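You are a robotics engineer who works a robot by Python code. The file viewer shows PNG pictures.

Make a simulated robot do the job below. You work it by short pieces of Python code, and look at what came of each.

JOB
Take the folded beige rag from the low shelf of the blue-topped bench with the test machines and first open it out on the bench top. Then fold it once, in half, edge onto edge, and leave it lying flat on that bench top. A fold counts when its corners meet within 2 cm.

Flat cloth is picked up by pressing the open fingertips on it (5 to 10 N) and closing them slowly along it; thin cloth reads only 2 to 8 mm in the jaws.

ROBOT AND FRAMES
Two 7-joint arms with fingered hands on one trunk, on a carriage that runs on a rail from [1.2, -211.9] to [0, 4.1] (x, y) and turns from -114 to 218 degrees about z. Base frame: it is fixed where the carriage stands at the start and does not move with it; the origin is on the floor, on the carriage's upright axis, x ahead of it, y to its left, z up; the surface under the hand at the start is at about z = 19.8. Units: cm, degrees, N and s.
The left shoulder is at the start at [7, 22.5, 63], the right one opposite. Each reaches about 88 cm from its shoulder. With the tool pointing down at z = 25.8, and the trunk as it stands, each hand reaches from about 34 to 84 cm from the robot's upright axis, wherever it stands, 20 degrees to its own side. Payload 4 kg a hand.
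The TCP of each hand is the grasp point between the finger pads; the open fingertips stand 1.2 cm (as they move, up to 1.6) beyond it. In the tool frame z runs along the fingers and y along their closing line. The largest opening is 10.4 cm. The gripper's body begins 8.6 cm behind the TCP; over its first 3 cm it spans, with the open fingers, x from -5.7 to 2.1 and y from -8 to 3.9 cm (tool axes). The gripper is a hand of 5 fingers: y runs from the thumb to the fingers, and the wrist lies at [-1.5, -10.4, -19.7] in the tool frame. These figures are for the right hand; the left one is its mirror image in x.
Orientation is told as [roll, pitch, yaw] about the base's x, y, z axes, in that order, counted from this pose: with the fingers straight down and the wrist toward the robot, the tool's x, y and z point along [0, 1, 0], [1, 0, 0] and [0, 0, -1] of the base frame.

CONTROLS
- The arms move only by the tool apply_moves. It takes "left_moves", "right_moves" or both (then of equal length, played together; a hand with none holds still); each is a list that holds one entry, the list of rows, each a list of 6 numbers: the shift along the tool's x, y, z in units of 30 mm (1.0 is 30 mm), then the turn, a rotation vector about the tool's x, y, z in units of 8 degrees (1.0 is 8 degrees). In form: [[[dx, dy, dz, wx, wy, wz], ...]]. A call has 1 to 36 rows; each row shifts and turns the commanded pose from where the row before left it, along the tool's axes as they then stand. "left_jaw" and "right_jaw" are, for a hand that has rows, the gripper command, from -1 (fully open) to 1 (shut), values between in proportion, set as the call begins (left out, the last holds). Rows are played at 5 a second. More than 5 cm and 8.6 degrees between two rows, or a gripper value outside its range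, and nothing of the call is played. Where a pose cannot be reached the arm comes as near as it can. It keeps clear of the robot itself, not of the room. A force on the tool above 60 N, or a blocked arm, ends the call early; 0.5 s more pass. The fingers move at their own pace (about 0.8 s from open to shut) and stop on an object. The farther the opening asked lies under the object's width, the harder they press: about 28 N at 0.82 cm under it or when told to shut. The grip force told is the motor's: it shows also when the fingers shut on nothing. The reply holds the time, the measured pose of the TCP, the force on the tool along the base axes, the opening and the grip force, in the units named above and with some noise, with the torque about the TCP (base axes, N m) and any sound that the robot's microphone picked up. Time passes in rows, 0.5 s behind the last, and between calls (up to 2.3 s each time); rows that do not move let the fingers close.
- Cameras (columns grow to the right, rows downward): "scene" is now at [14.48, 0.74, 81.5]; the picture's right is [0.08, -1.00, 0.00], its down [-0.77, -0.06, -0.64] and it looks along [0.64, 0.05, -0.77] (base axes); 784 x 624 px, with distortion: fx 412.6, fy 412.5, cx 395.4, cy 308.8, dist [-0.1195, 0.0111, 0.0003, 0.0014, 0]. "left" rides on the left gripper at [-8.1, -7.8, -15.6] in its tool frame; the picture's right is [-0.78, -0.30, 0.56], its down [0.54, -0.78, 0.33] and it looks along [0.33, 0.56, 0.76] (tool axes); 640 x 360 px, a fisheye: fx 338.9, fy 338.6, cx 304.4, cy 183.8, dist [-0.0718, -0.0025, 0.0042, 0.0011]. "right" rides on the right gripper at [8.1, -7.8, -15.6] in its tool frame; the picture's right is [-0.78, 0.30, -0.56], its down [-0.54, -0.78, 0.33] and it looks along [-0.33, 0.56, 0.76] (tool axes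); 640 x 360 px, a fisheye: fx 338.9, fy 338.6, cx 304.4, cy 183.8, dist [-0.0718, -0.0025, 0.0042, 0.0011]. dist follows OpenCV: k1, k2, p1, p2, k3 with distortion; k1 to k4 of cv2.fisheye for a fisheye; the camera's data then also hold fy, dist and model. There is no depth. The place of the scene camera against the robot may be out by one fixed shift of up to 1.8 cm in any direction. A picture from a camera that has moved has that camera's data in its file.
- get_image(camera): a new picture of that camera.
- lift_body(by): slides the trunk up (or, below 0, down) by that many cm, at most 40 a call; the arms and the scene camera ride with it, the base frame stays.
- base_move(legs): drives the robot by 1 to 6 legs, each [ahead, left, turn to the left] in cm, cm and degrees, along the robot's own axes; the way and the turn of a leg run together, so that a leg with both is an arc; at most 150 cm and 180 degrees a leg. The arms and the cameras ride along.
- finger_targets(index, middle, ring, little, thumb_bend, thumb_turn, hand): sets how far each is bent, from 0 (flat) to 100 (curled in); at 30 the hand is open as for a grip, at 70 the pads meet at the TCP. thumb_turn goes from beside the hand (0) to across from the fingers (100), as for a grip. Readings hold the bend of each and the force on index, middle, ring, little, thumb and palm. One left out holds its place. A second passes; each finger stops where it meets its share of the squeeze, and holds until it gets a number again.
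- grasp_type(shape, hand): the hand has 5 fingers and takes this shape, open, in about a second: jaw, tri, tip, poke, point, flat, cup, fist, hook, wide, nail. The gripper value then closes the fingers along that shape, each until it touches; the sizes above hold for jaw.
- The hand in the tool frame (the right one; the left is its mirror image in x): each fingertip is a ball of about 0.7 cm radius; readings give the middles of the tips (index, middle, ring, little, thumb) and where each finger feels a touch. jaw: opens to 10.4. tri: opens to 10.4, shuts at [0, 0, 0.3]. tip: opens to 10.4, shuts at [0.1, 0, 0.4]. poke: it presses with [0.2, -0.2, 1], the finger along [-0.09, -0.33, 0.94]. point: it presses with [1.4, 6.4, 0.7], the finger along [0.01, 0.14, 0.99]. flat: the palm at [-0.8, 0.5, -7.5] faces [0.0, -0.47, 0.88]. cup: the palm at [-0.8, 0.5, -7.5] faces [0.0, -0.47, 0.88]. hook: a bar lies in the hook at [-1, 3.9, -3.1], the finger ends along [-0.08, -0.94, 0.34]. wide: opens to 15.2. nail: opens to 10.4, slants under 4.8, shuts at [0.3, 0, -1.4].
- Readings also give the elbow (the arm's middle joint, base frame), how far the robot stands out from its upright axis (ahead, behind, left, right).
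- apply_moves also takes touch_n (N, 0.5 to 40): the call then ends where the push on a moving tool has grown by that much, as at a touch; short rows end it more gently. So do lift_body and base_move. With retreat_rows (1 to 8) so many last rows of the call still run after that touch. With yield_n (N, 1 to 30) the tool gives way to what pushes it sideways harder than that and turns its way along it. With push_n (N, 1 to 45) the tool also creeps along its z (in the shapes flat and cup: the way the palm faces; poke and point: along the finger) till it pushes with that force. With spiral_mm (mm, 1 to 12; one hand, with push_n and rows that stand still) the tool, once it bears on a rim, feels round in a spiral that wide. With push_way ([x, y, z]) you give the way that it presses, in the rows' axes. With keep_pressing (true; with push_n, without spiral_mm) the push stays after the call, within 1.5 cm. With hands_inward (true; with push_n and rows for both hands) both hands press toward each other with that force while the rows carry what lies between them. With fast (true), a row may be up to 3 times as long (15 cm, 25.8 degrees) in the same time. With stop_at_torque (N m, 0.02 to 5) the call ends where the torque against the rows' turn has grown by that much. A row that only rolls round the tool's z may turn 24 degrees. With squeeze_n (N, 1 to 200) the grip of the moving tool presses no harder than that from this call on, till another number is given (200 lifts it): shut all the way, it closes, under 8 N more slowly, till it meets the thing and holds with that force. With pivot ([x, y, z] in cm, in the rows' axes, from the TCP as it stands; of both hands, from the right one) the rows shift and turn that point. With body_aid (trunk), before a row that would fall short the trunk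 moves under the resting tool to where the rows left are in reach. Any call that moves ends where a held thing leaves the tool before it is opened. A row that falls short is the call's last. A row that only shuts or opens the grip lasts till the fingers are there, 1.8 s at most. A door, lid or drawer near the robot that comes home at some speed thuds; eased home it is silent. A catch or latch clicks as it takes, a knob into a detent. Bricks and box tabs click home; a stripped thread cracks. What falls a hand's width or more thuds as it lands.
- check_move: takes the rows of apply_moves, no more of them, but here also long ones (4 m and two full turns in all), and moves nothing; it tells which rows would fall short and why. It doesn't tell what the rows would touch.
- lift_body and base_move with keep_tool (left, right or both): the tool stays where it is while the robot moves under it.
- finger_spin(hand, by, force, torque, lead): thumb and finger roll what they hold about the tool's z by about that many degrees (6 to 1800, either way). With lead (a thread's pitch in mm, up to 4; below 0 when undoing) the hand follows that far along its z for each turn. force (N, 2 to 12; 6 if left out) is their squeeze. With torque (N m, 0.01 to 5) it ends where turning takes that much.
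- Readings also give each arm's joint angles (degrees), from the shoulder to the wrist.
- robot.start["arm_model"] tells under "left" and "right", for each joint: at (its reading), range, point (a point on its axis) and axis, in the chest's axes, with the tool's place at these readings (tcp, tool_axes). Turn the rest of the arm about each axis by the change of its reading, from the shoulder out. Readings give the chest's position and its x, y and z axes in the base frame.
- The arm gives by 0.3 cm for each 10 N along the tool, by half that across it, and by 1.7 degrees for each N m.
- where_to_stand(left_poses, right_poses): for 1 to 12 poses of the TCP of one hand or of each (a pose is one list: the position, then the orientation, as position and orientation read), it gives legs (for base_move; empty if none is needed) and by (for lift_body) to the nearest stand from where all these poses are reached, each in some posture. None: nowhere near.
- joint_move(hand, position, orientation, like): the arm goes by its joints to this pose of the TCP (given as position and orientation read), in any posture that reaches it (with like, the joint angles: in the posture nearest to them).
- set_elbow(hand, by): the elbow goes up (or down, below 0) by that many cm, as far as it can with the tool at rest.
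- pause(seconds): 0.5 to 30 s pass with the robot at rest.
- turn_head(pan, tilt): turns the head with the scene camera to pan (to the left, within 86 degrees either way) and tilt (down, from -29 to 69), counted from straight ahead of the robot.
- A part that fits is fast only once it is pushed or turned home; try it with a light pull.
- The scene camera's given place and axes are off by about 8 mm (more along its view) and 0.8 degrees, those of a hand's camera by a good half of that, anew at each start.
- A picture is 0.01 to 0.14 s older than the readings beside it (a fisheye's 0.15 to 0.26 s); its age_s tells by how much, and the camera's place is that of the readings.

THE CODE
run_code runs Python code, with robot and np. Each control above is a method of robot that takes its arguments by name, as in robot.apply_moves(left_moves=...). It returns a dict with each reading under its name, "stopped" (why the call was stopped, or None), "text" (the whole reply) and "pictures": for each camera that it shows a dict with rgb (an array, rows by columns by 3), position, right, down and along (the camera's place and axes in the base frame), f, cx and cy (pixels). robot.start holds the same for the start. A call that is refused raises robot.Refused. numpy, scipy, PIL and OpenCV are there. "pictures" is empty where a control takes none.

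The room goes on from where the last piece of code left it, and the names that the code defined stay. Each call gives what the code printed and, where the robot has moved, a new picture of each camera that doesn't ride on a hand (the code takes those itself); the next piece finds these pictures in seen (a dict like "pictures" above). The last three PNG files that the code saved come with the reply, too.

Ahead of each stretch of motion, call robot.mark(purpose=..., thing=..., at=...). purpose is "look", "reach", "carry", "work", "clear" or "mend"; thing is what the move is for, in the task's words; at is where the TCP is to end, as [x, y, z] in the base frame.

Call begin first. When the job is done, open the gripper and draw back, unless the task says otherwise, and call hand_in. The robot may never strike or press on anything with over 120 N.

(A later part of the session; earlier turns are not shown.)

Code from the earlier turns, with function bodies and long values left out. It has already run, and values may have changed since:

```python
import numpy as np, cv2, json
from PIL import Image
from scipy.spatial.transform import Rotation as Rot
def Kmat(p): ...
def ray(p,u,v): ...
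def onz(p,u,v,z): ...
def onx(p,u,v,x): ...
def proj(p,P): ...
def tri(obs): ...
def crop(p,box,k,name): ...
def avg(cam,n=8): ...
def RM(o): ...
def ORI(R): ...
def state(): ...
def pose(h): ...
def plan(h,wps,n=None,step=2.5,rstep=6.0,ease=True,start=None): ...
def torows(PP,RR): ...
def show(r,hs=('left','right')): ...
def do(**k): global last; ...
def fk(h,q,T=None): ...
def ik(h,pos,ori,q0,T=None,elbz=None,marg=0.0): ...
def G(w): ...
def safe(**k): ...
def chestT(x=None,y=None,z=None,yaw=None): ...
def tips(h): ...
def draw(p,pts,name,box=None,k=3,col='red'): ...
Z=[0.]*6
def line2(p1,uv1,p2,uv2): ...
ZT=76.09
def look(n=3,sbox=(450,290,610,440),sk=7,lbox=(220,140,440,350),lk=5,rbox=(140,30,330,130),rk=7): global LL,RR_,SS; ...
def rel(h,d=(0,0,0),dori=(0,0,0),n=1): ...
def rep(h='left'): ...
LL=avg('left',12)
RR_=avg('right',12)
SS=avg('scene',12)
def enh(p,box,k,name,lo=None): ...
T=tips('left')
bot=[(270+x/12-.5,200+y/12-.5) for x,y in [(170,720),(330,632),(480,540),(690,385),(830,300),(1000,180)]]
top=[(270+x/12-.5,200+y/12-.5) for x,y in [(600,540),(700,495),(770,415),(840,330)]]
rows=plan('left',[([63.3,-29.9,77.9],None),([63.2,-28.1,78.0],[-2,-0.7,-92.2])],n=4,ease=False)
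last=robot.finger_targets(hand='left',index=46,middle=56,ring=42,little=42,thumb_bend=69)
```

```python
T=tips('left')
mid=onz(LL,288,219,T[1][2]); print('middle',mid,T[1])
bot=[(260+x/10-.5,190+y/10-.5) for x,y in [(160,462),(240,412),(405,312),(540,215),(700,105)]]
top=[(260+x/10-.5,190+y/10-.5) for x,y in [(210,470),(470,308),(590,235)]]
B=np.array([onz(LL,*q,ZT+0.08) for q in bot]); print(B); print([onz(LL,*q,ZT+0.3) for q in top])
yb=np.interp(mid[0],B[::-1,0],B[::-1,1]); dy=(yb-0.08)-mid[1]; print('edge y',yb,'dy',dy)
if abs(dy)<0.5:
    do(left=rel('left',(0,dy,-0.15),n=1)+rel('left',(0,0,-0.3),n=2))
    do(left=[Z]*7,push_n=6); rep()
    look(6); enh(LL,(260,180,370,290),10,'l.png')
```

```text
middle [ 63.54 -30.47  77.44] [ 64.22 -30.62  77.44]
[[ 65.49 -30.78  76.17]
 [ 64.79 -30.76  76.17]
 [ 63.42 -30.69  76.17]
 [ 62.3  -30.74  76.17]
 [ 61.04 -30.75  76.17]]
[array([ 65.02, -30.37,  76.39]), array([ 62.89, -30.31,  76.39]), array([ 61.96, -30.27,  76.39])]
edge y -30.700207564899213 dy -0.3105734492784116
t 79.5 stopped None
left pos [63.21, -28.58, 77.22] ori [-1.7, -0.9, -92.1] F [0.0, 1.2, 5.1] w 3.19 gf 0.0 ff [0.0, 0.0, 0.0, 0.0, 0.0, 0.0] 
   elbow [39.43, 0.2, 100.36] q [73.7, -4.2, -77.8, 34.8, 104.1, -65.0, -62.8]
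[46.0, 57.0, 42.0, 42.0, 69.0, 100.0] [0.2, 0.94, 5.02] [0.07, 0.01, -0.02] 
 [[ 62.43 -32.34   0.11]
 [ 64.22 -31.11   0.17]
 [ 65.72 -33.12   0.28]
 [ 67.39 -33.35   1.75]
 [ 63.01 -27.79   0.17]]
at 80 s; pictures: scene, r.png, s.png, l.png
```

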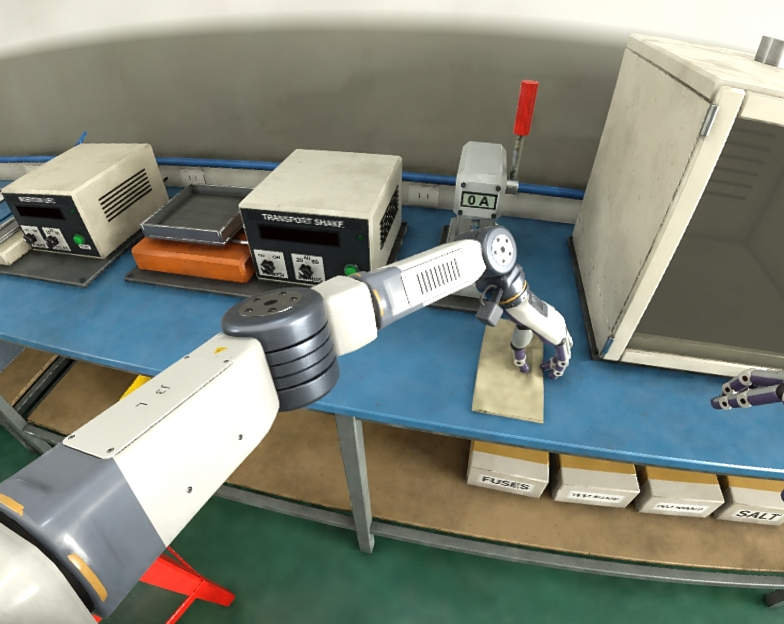

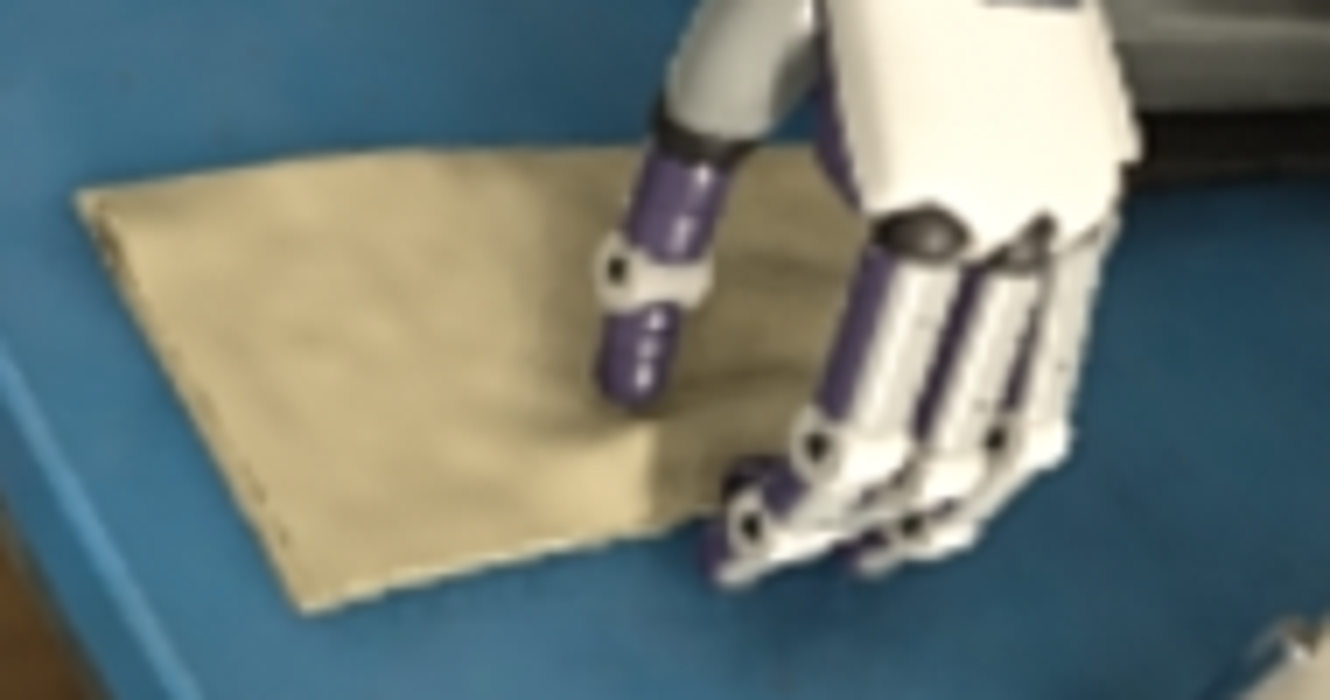

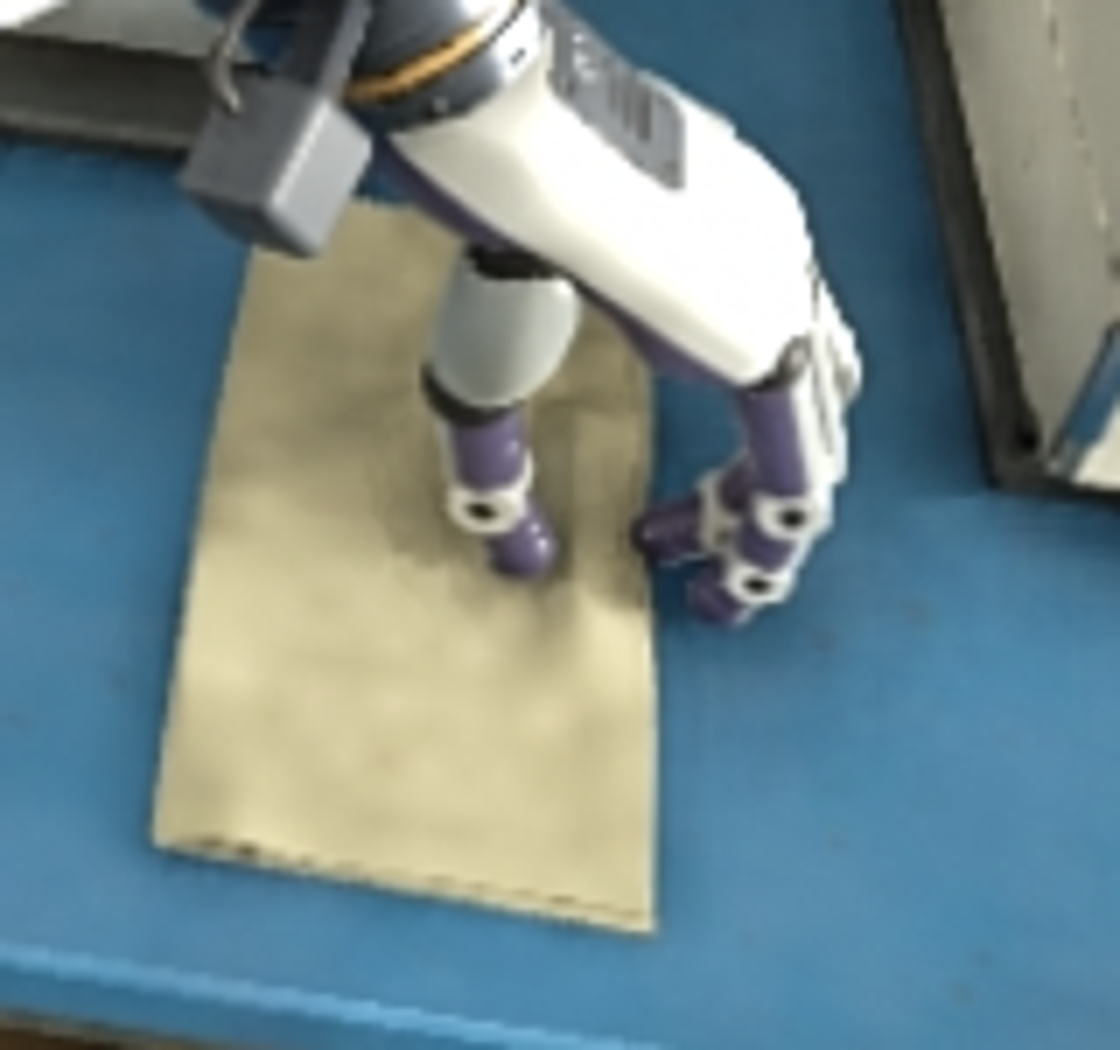

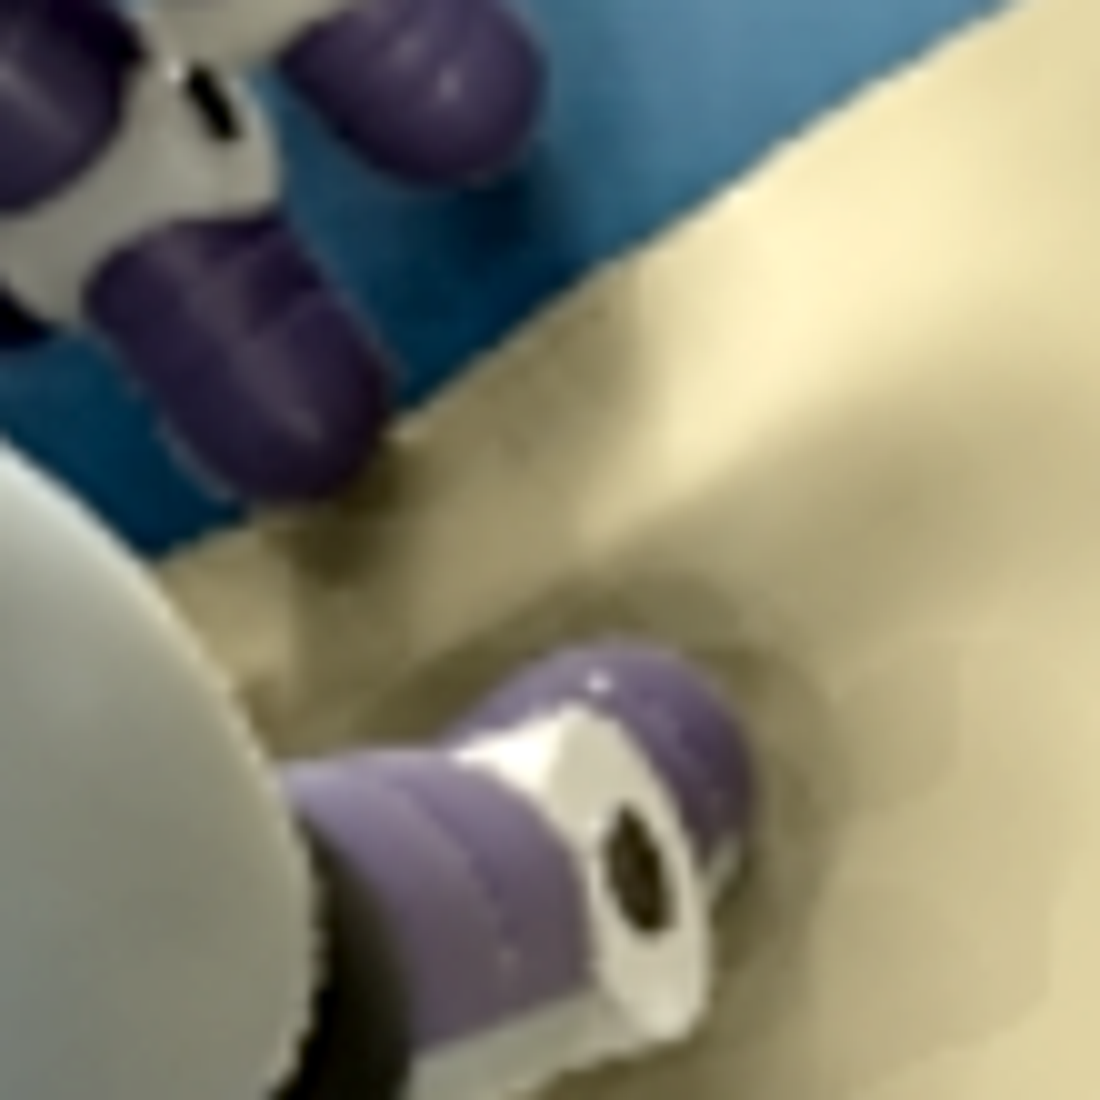

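```python
last=robot.finger_targets(hand='left',index=63,middle=63); rep(); print(last['left_fingertips'])
look(6); enh(LL,(260,180,370,290),10,'l.png'); enh(RR_,(195,65,285,125),14,'r.png'); enh(SS,(505,330,575,400),15,'s.png')
```

```text
t 80.8 stopped None
left pos [63.18, -28.63, 77.23] ori [-1.7, -1.0, -92.1] F [0.3, 0.0, 6.1] w 1.52 gf 0.0 ff [0.0, 0.1, 0.1, 0.1, 0.0, 0.1] 
   elbow [39.57, 0.39, 100.64] q [73.6, -4.0, -77.8, 35.2, 104.0, -64.9, -62.6]
[58.0, 63.0, 42.0, 42.0, 69.0, 100.0] [-0.16, 0.39, 6.21] [0.02, -0.04, -0.02] 
 [[ 62.55 -30.85   0.02]
 [ 64.2  -30.46   0.03]
 [ 65.69 -33.17   0.3 ]
 [ 67.36 -33.39   1.77]
 [ 62.98 -27.84   0.18]]
[[-0.53, 2.23, 0.47], [1.1, 1.78, 0.41], [2.68, 4.44, 0.14], [4.31, 4.63, -1.38], [-0.22, -0.79, 0.25]]
at 81 s; pictures: scene, l.png, r.png, s.png
```

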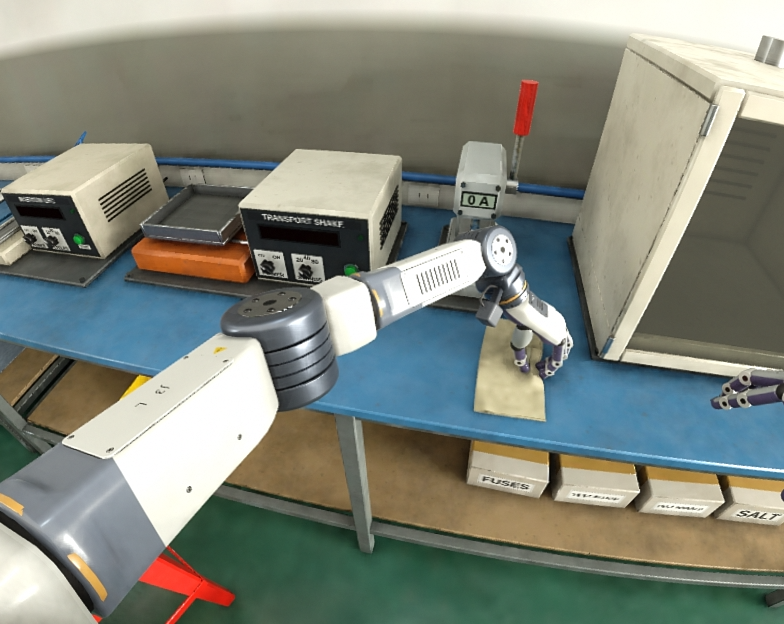

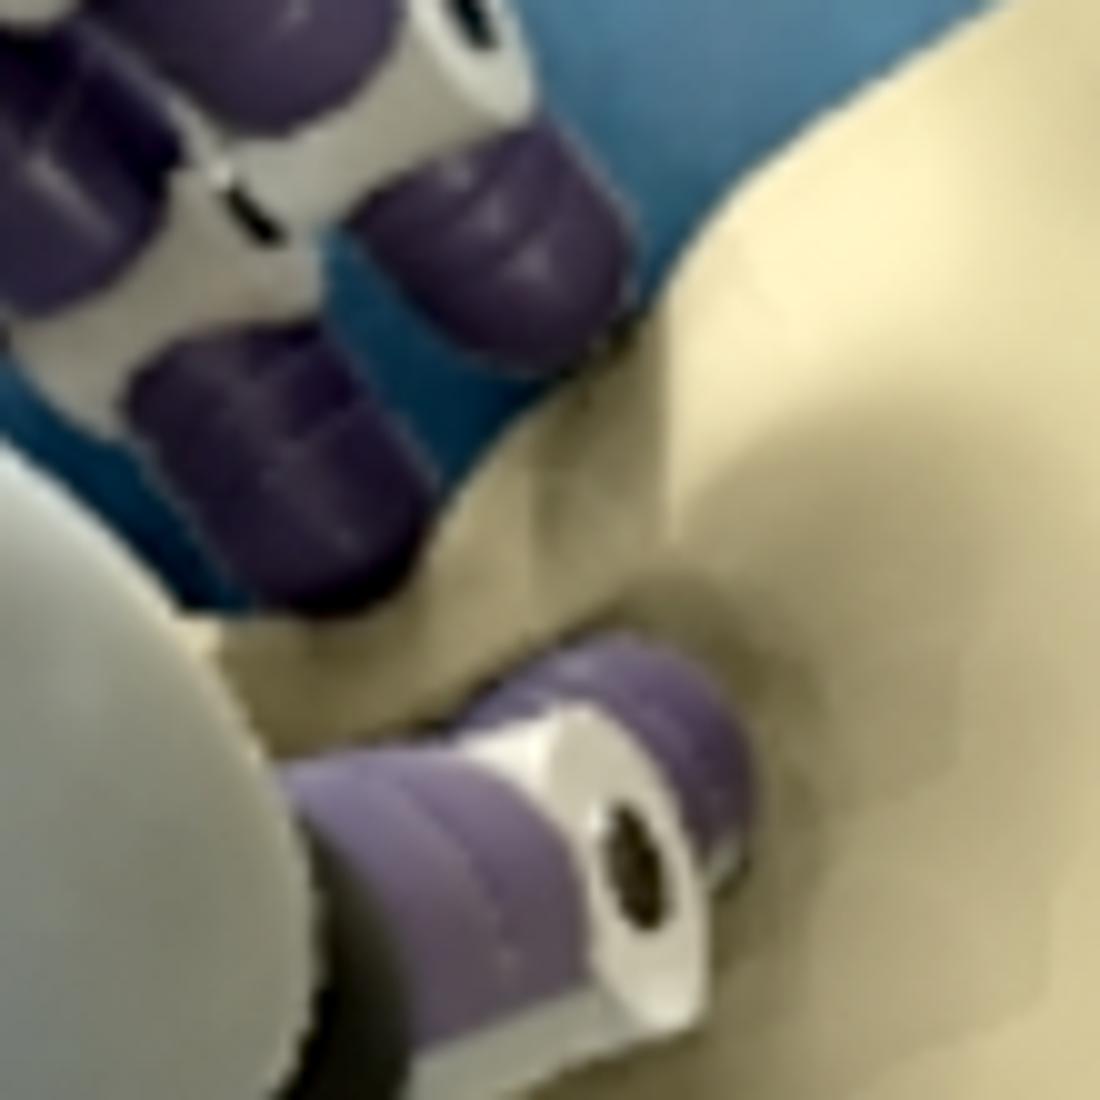

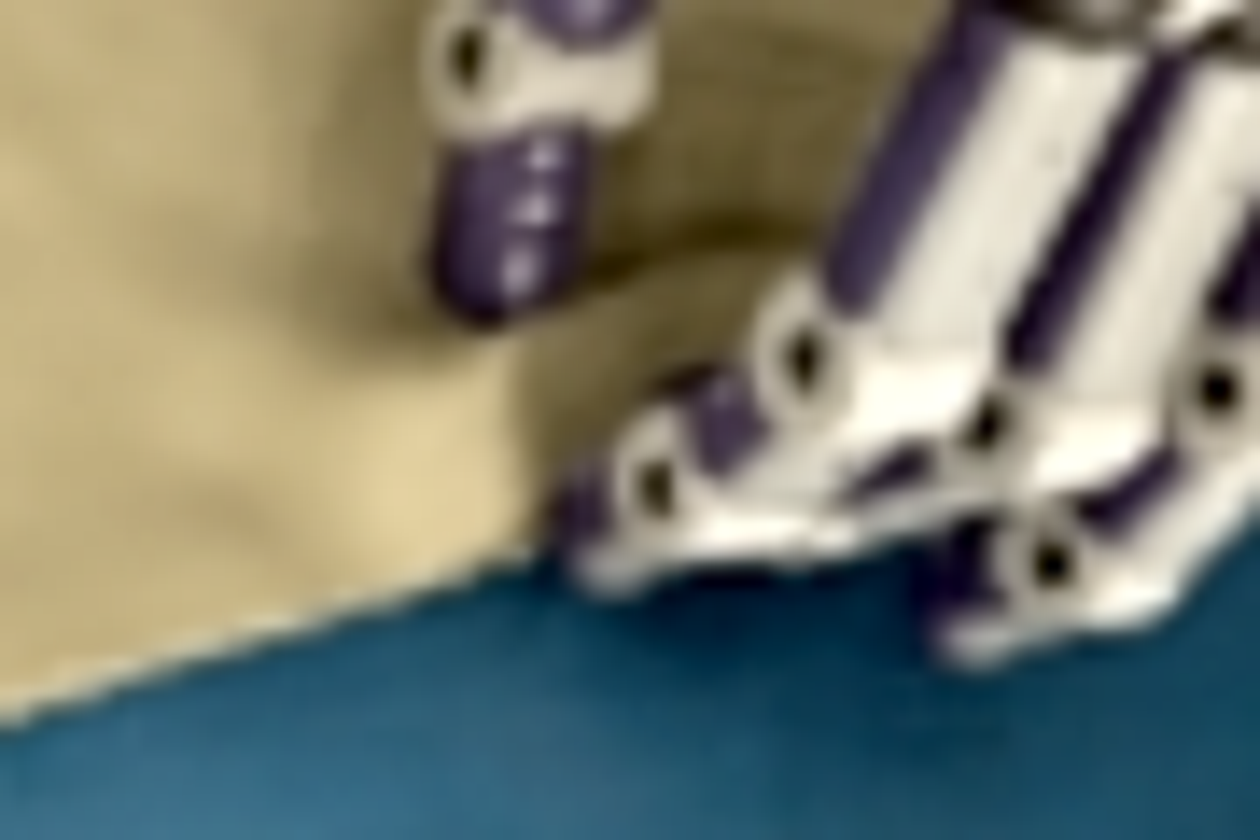

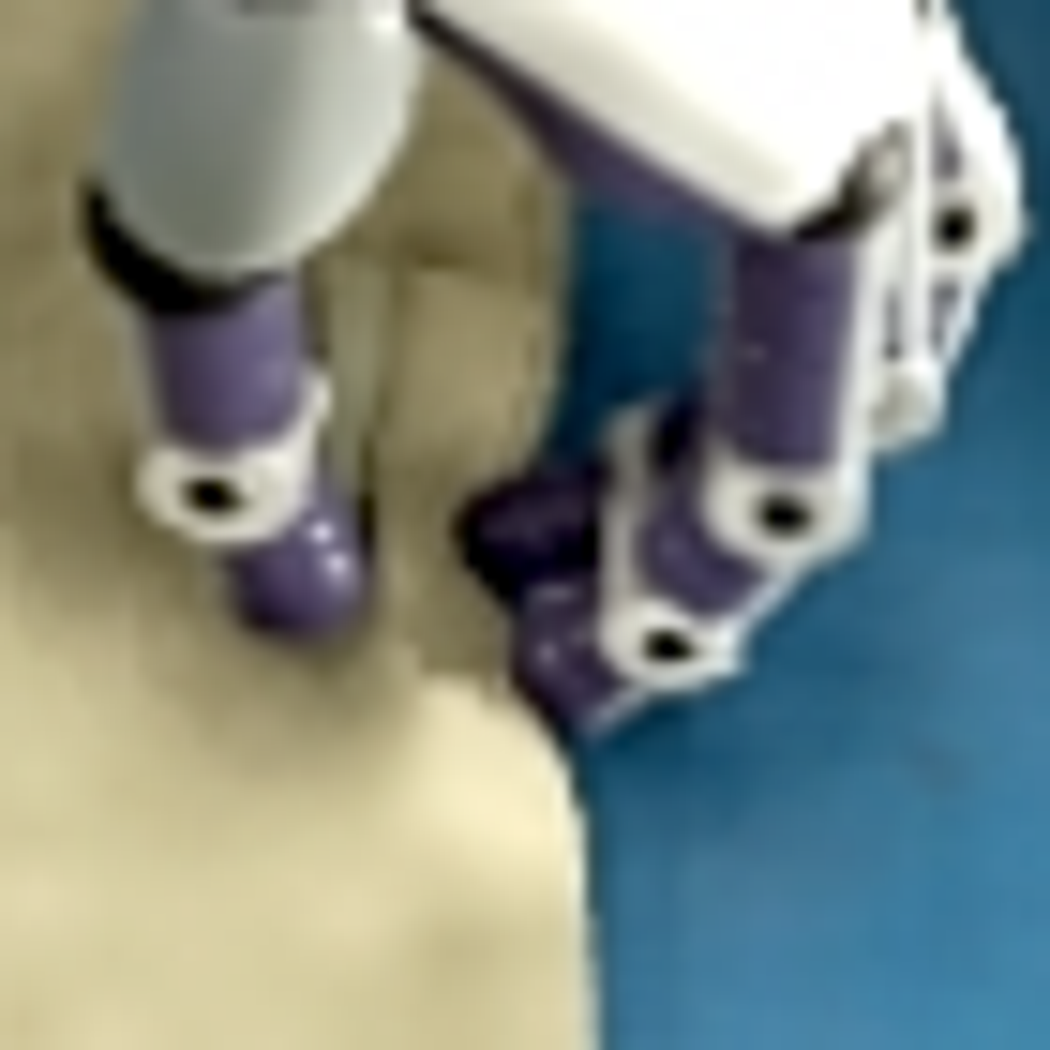

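```python
def tilt(h,dori,about,d=(0,0,0),n=2):
    p,R=pose(h); o=np.array(last[h+'_orientation'])+np.array(dori); R2=RM(o)
    p2=about+R2@R.T@(p-about)+np.array(d)
    return plan(h,[(p2,o)],n=n,ease=False)
def close3():
    look(6); enh(LL,(260,180,370,290),10,'l.png'); enh(RR_,(195,65,285,125),14,'r.png'); enh(SS,(505,330,575,400),15,'s.png')
do(left=tilt('left',(0,-2.2,0),tips('left')[4],d=(0,0,0.02))+[Z]*2); rep(); close3()
```

```text
t 81.8 stopped None
left pos [63.25, -28.56, 77.24] ori [-1.4, -2.8, -92.2] F [-1.0, 0.7, 5.4] w 0.92 gf 0.1 ff [0.0, 0.0, 0.0, 0.0, 0.1, 0.1] 
   elbow [39.75, 1.44, 100.73] q [74.3, -2.9, -80.8, 36.1, 109.0, -63.1, -64.1]
[63.0, 63.0, 42.0, 42.0, 69.0, 100.0] [-0.39, 0.45, 4.96] [0.07, 0.0, 0.01] 
 [[ 62.6  -30.14   0.1 ]
 [ 64.22 -30.21   0.07]
 [ 65.75 -33.1    0.46]
 [ 67.41 -33.29   1.95]
 [ 63.05 -27.77   0.17]]
at 82 s; pictures: scene, l.png, r.png, s.png
```

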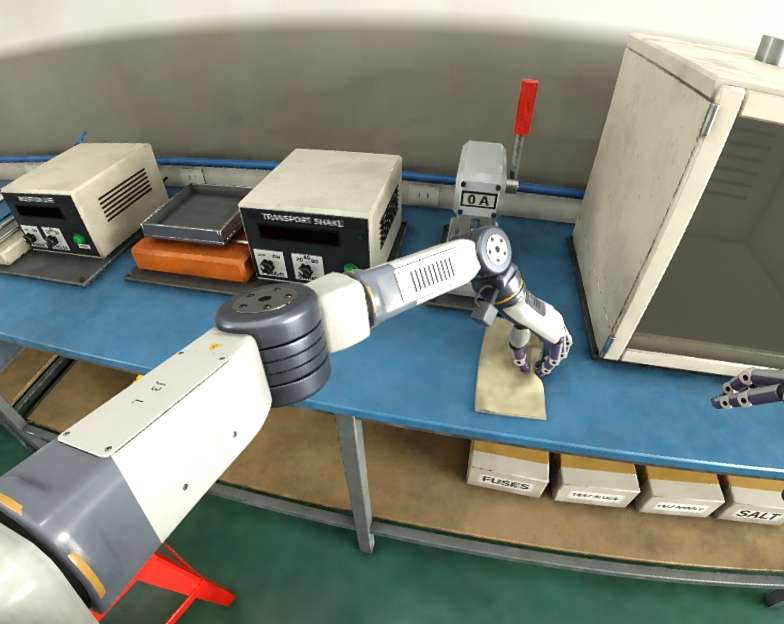

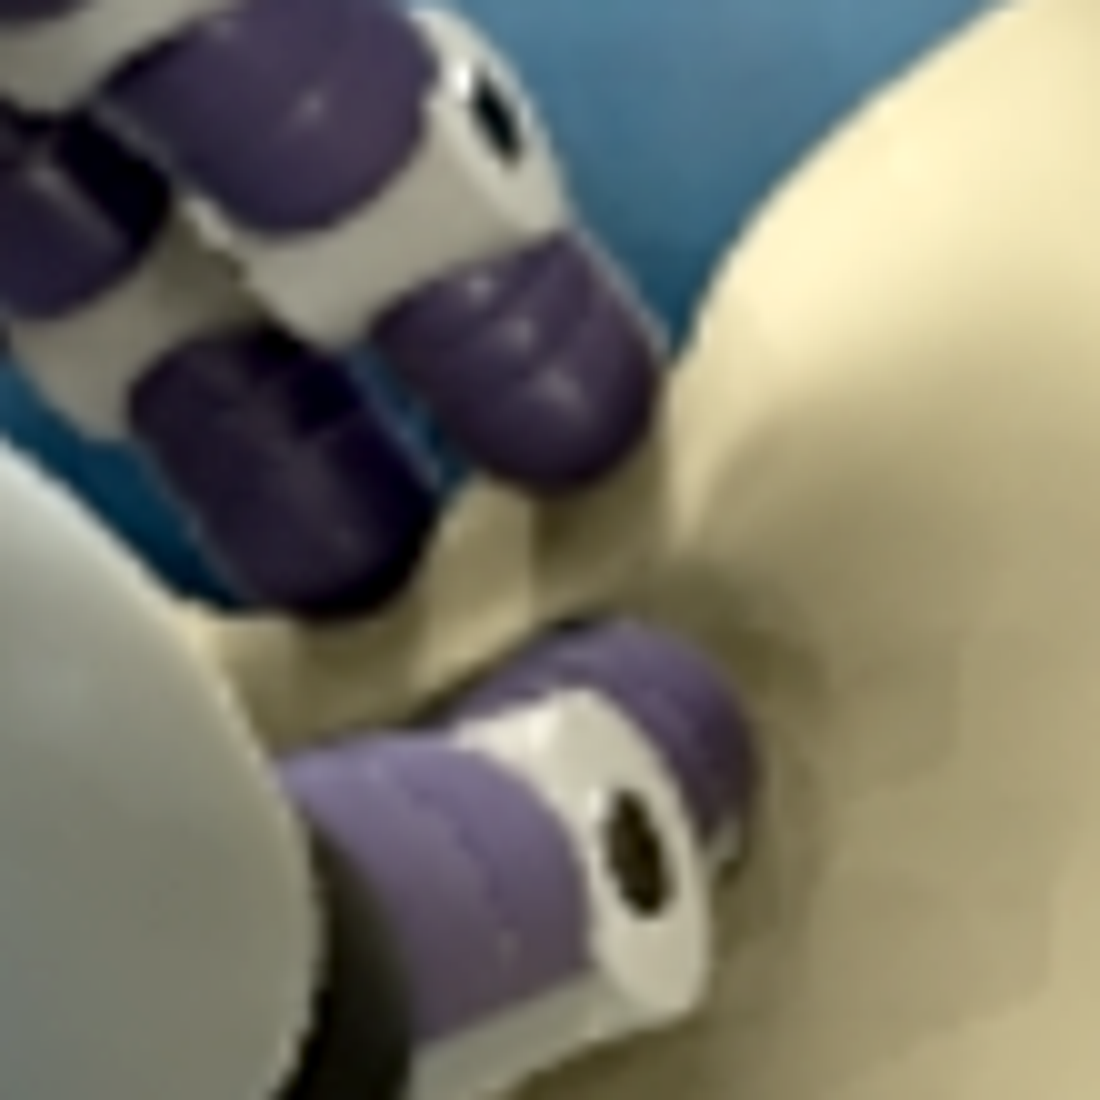

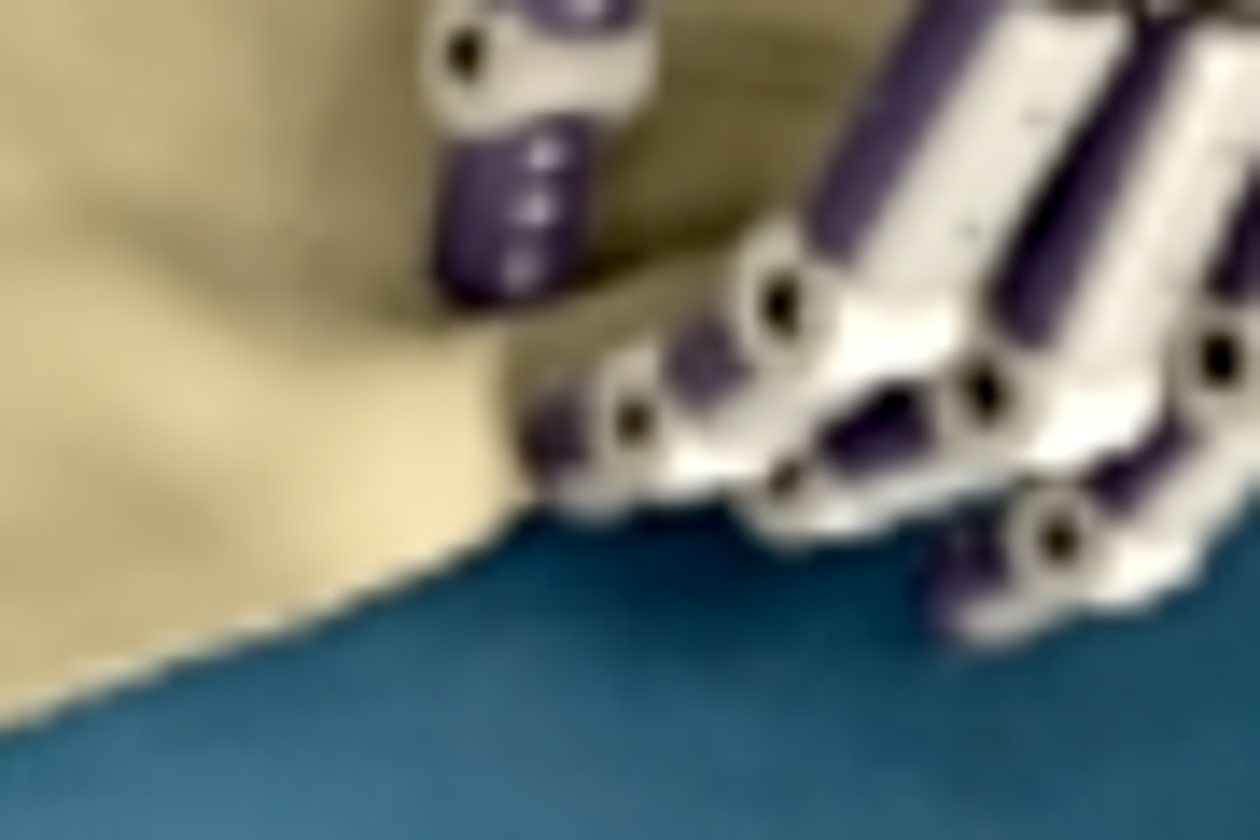

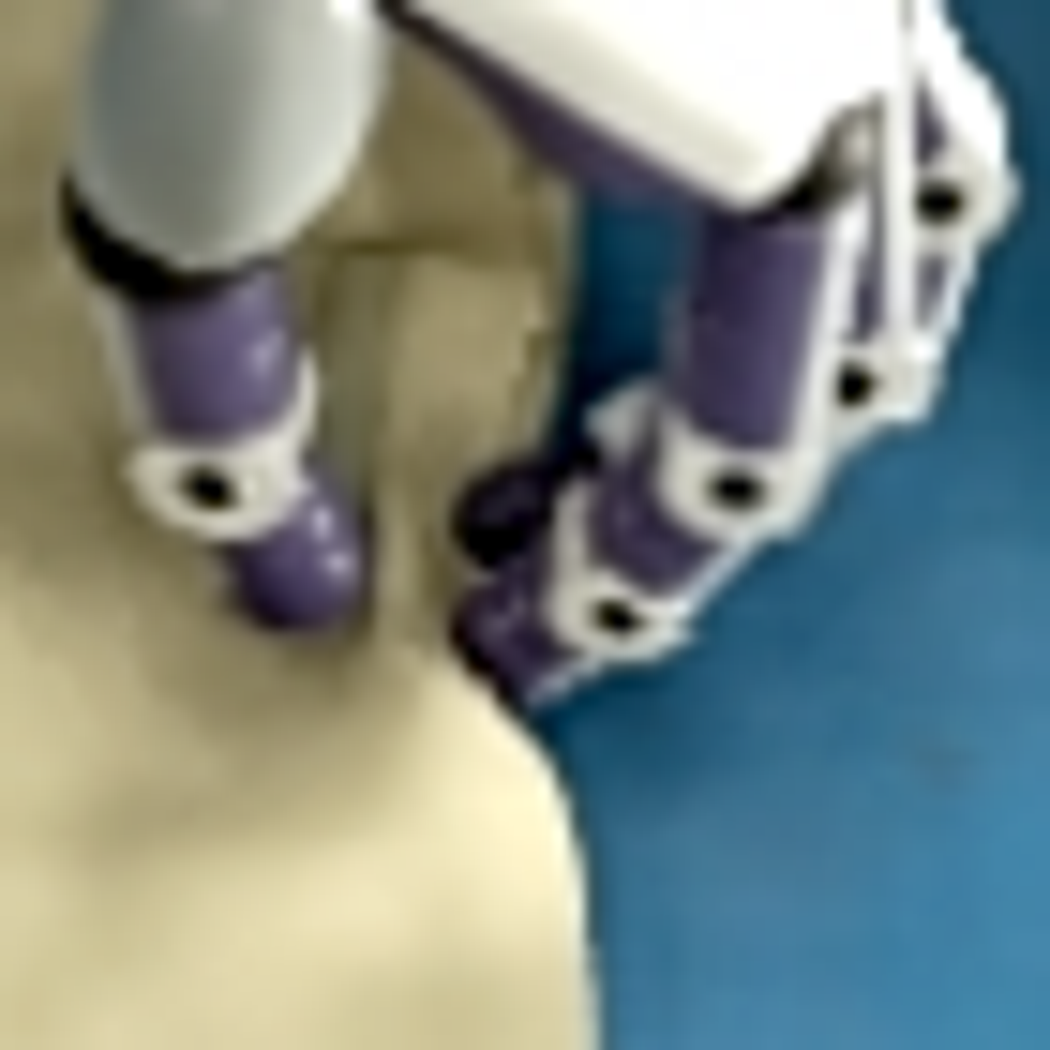

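```python
do(left=tilt('left',(0,-2.0,0),tips('left')[4],d=(0,0,0.04))+[Z]*3); rep(); close3()
```

```text
t 82.9 stopped None
left pos [63.25, -28.54, 77.26] ori [-1.2, -5.1, -92.3] F [-0.2, 0.8, 5.9] w 0.9 gf 0.0 ff [0.1, 0.0, 0.0, 0.1, 0.0, 0.0] 
   elbow [39.48, 1.47, 100.44] q [73.4, -1.7, -79.5, 37.4, 109.7, -62.3, -65.2]
[63.0, 63.0, 42.0, 42.0, 69.0, 100.0] [-0.44, 0.71, 4.93] [0.01, -0.01, -0.03] 
 [[ 62.6  -30.13   0.18]
 [ 64.29 -30.35   0.16]
 [ 65.75 -33.08   0.67]
 [ 67.4  -33.21   2.17]
 [ 63.06 -27.77   0.16]]
at 83 s; pictures: scene, l.png, r.png, s.png
```

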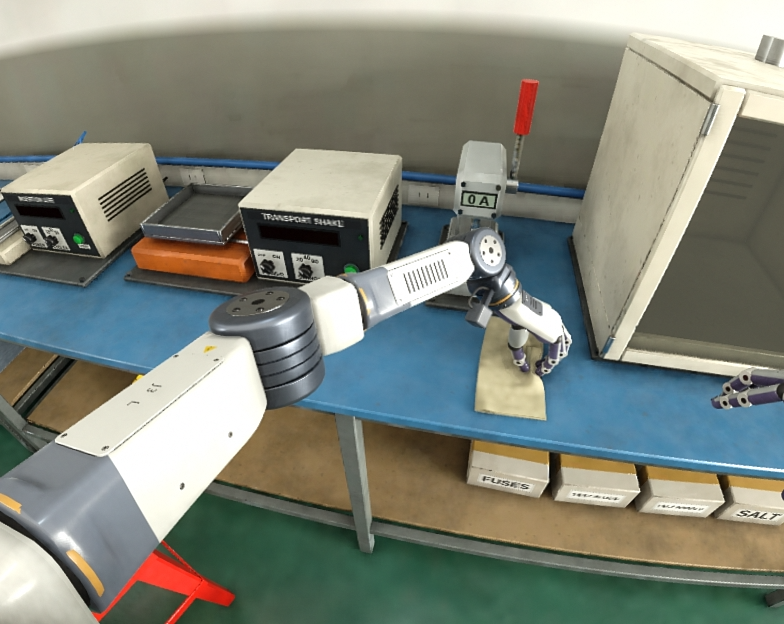

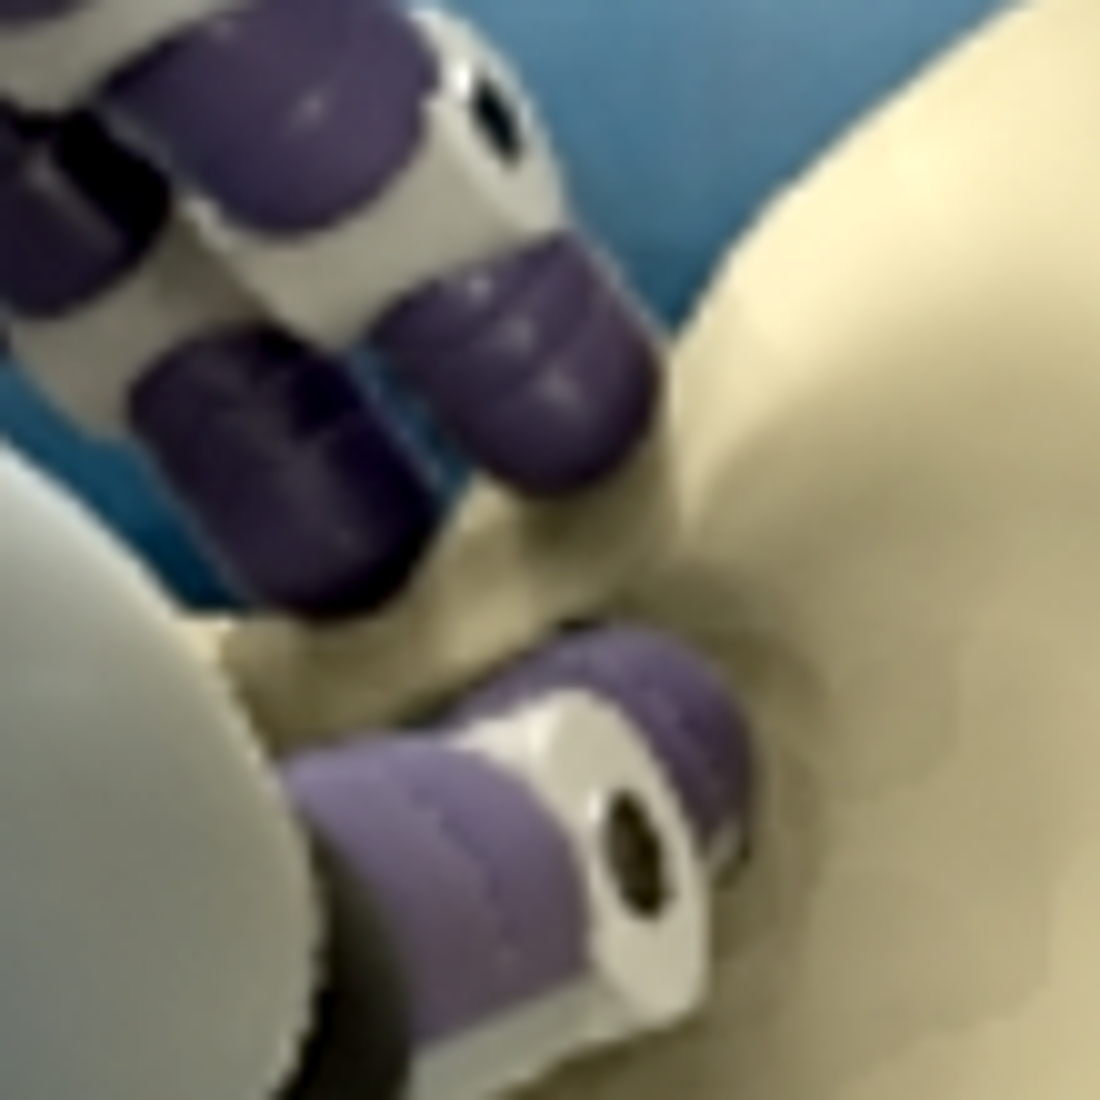

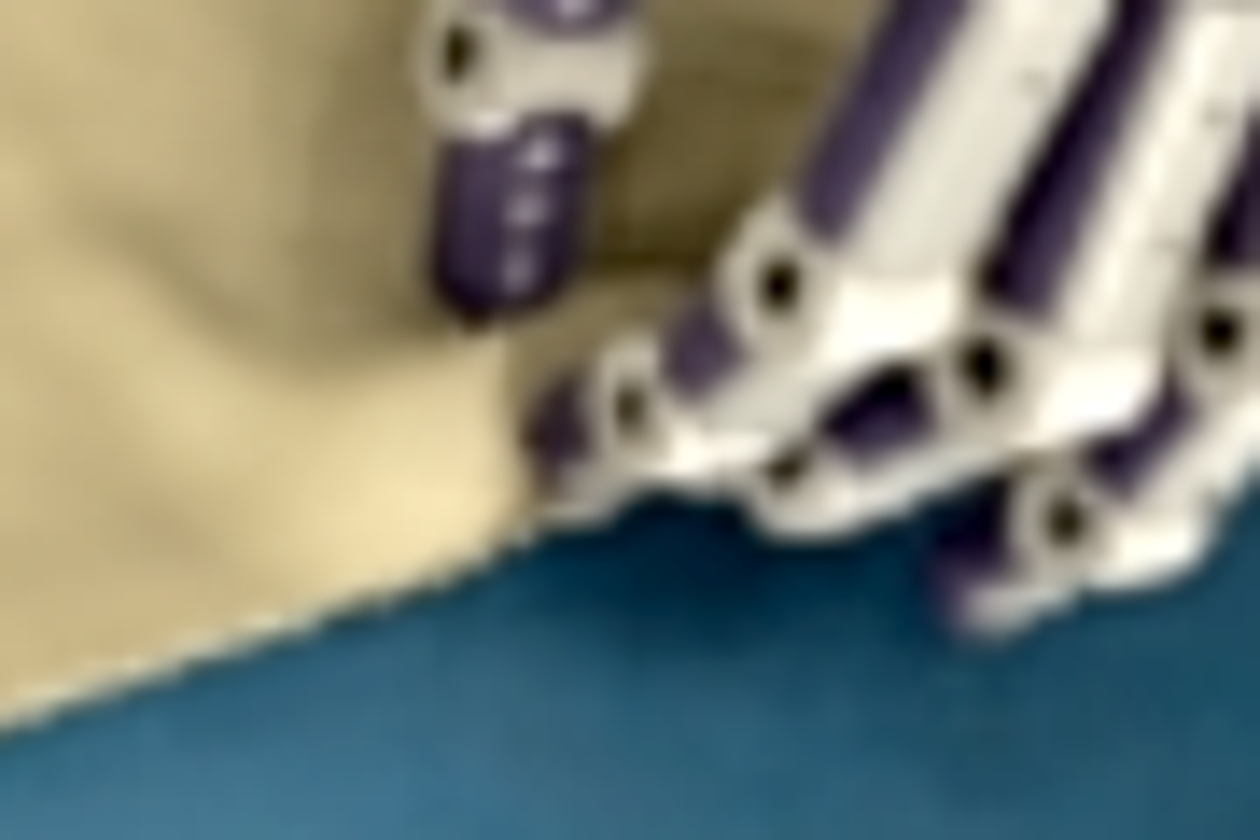

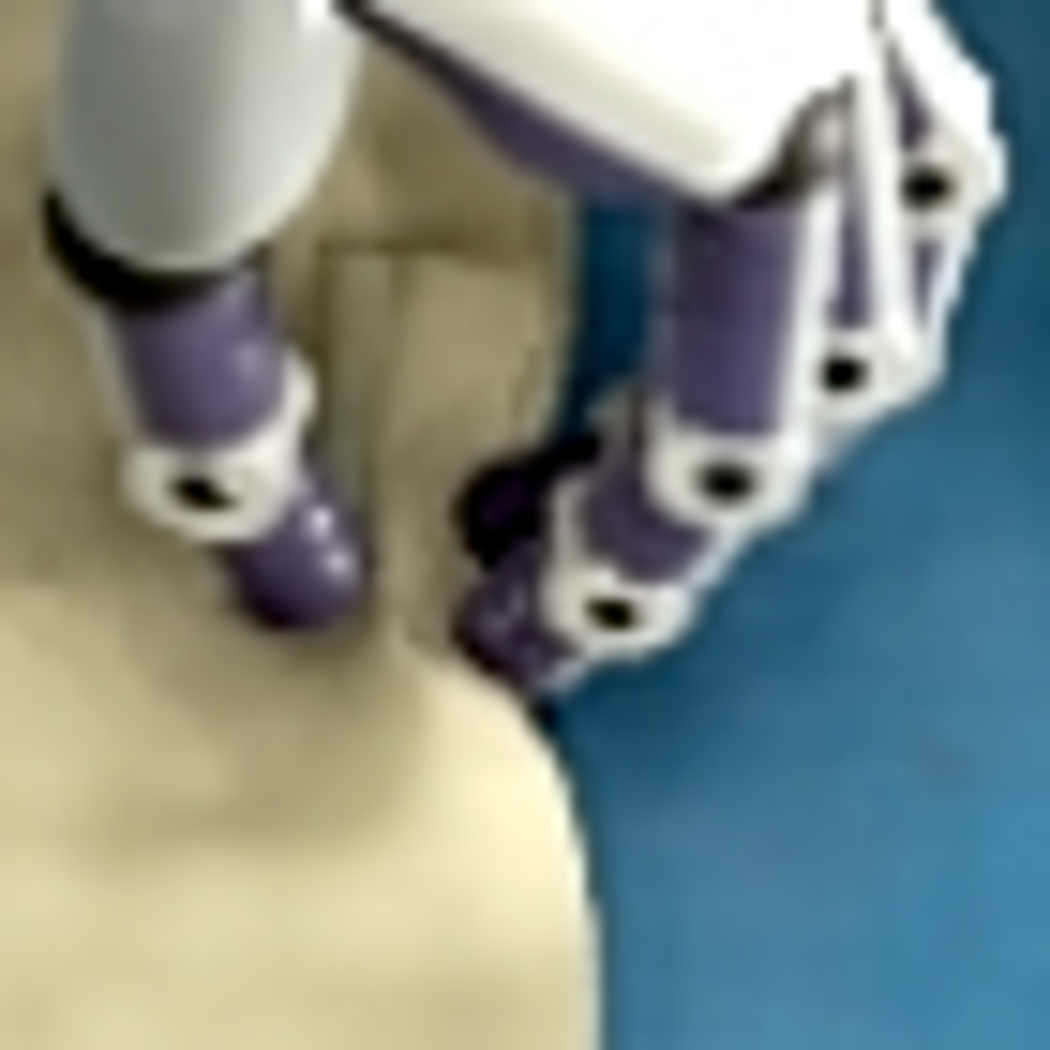

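```python
def axrot(h,a,b,deg,d=(0,0,0),n=2):
    p,R=pose(h); ax=(b-a)/np.linalg.norm(b-a); Q=Rot.from_rotvec(ax*np.radians(deg)).as_matrix()
    return plan(h,[(a+Q@(p-a)+np.array(d),ORI(Q@R))],n=n,ease=False),Q
T=tips('left')
rows,Q=axrot('left',T[4],T[0],-5.5)
print((T-T[4])@Q.T+T[4]-[0,0,ZT+.7])
assert ((T[1]-T[4])@Q.T)[2]<(T[1]-T[4])[2]
do(left=rows+[Z]*3); rep()
last=robot.finger_targets(hand='left',middle=57); rep(); close3()
```

```text
[[ 62.6  -30.13   0.18]
 [ 64.28 -30.35  -0.  ]
 [ 65.77 -33.09   0.32]
 [ 67.56 -33.24   1.65]
 [ 63.06 -27.77   0.16]]
t 84.0 stopped None
left pos [63.25, -28.58, 77.25] ori [-6.9, -4.3, -91.8] F [0.1, 0.0, 4.7] w 0.89 gf 0.1 ff [0.0, 0.0, 0.0, 0.0, 0.0, 0.1] 
   elbow [39.1, -2.13, 101.2] q [74.7, -9.0, -77.5, 21.6, 112.4, -70.1, -70.1]
[63.0, 63.0, 42.0, 42.0, 69.0, 100.0] [0.69, 0.65, 4.69] [0.01, -0.01, 0.0] 
 [[ 62.57 -30.16   0.21]
 [ 64.19 -30.27  -0.02]
 [ 65.75 -33.12   0.33]
 [ 67.55 -33.27   1.66]
 [ 63.03 -27.8    0.18]]
t 84.9 stopped None
left pos [63.25, -28.56, 77.24] ori [-6.9, -4.3, -91.7] F [1.1, -0.5, 5.2] w 0.89 gf 0.0 ff [0.1, 0.0, 0.0, 0.1, 0.0, 0.0] 
   elbow [39.1, -2.13, 101.2] q [74.7, -9.0, -77.5, 21.6, 112.4, -70.1, -70.1]
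[63.0, 56.0, 42.0, 42.0, 69.0, 100.0] [0.76, 0.63, 5.23] [0.03, -0.03, 0.01] 
 [[ 62.57 -30.14   0.2 ]
 [ 64.22 -31.13   0.1 ]
 [ 65.76 -33.1    0.32]
 [ 67.56 -33.24   1.65]
 [ 63.1  -27.85   0.32]]
at 85 s; pictures: scene, l.png, r.png, s.png
```

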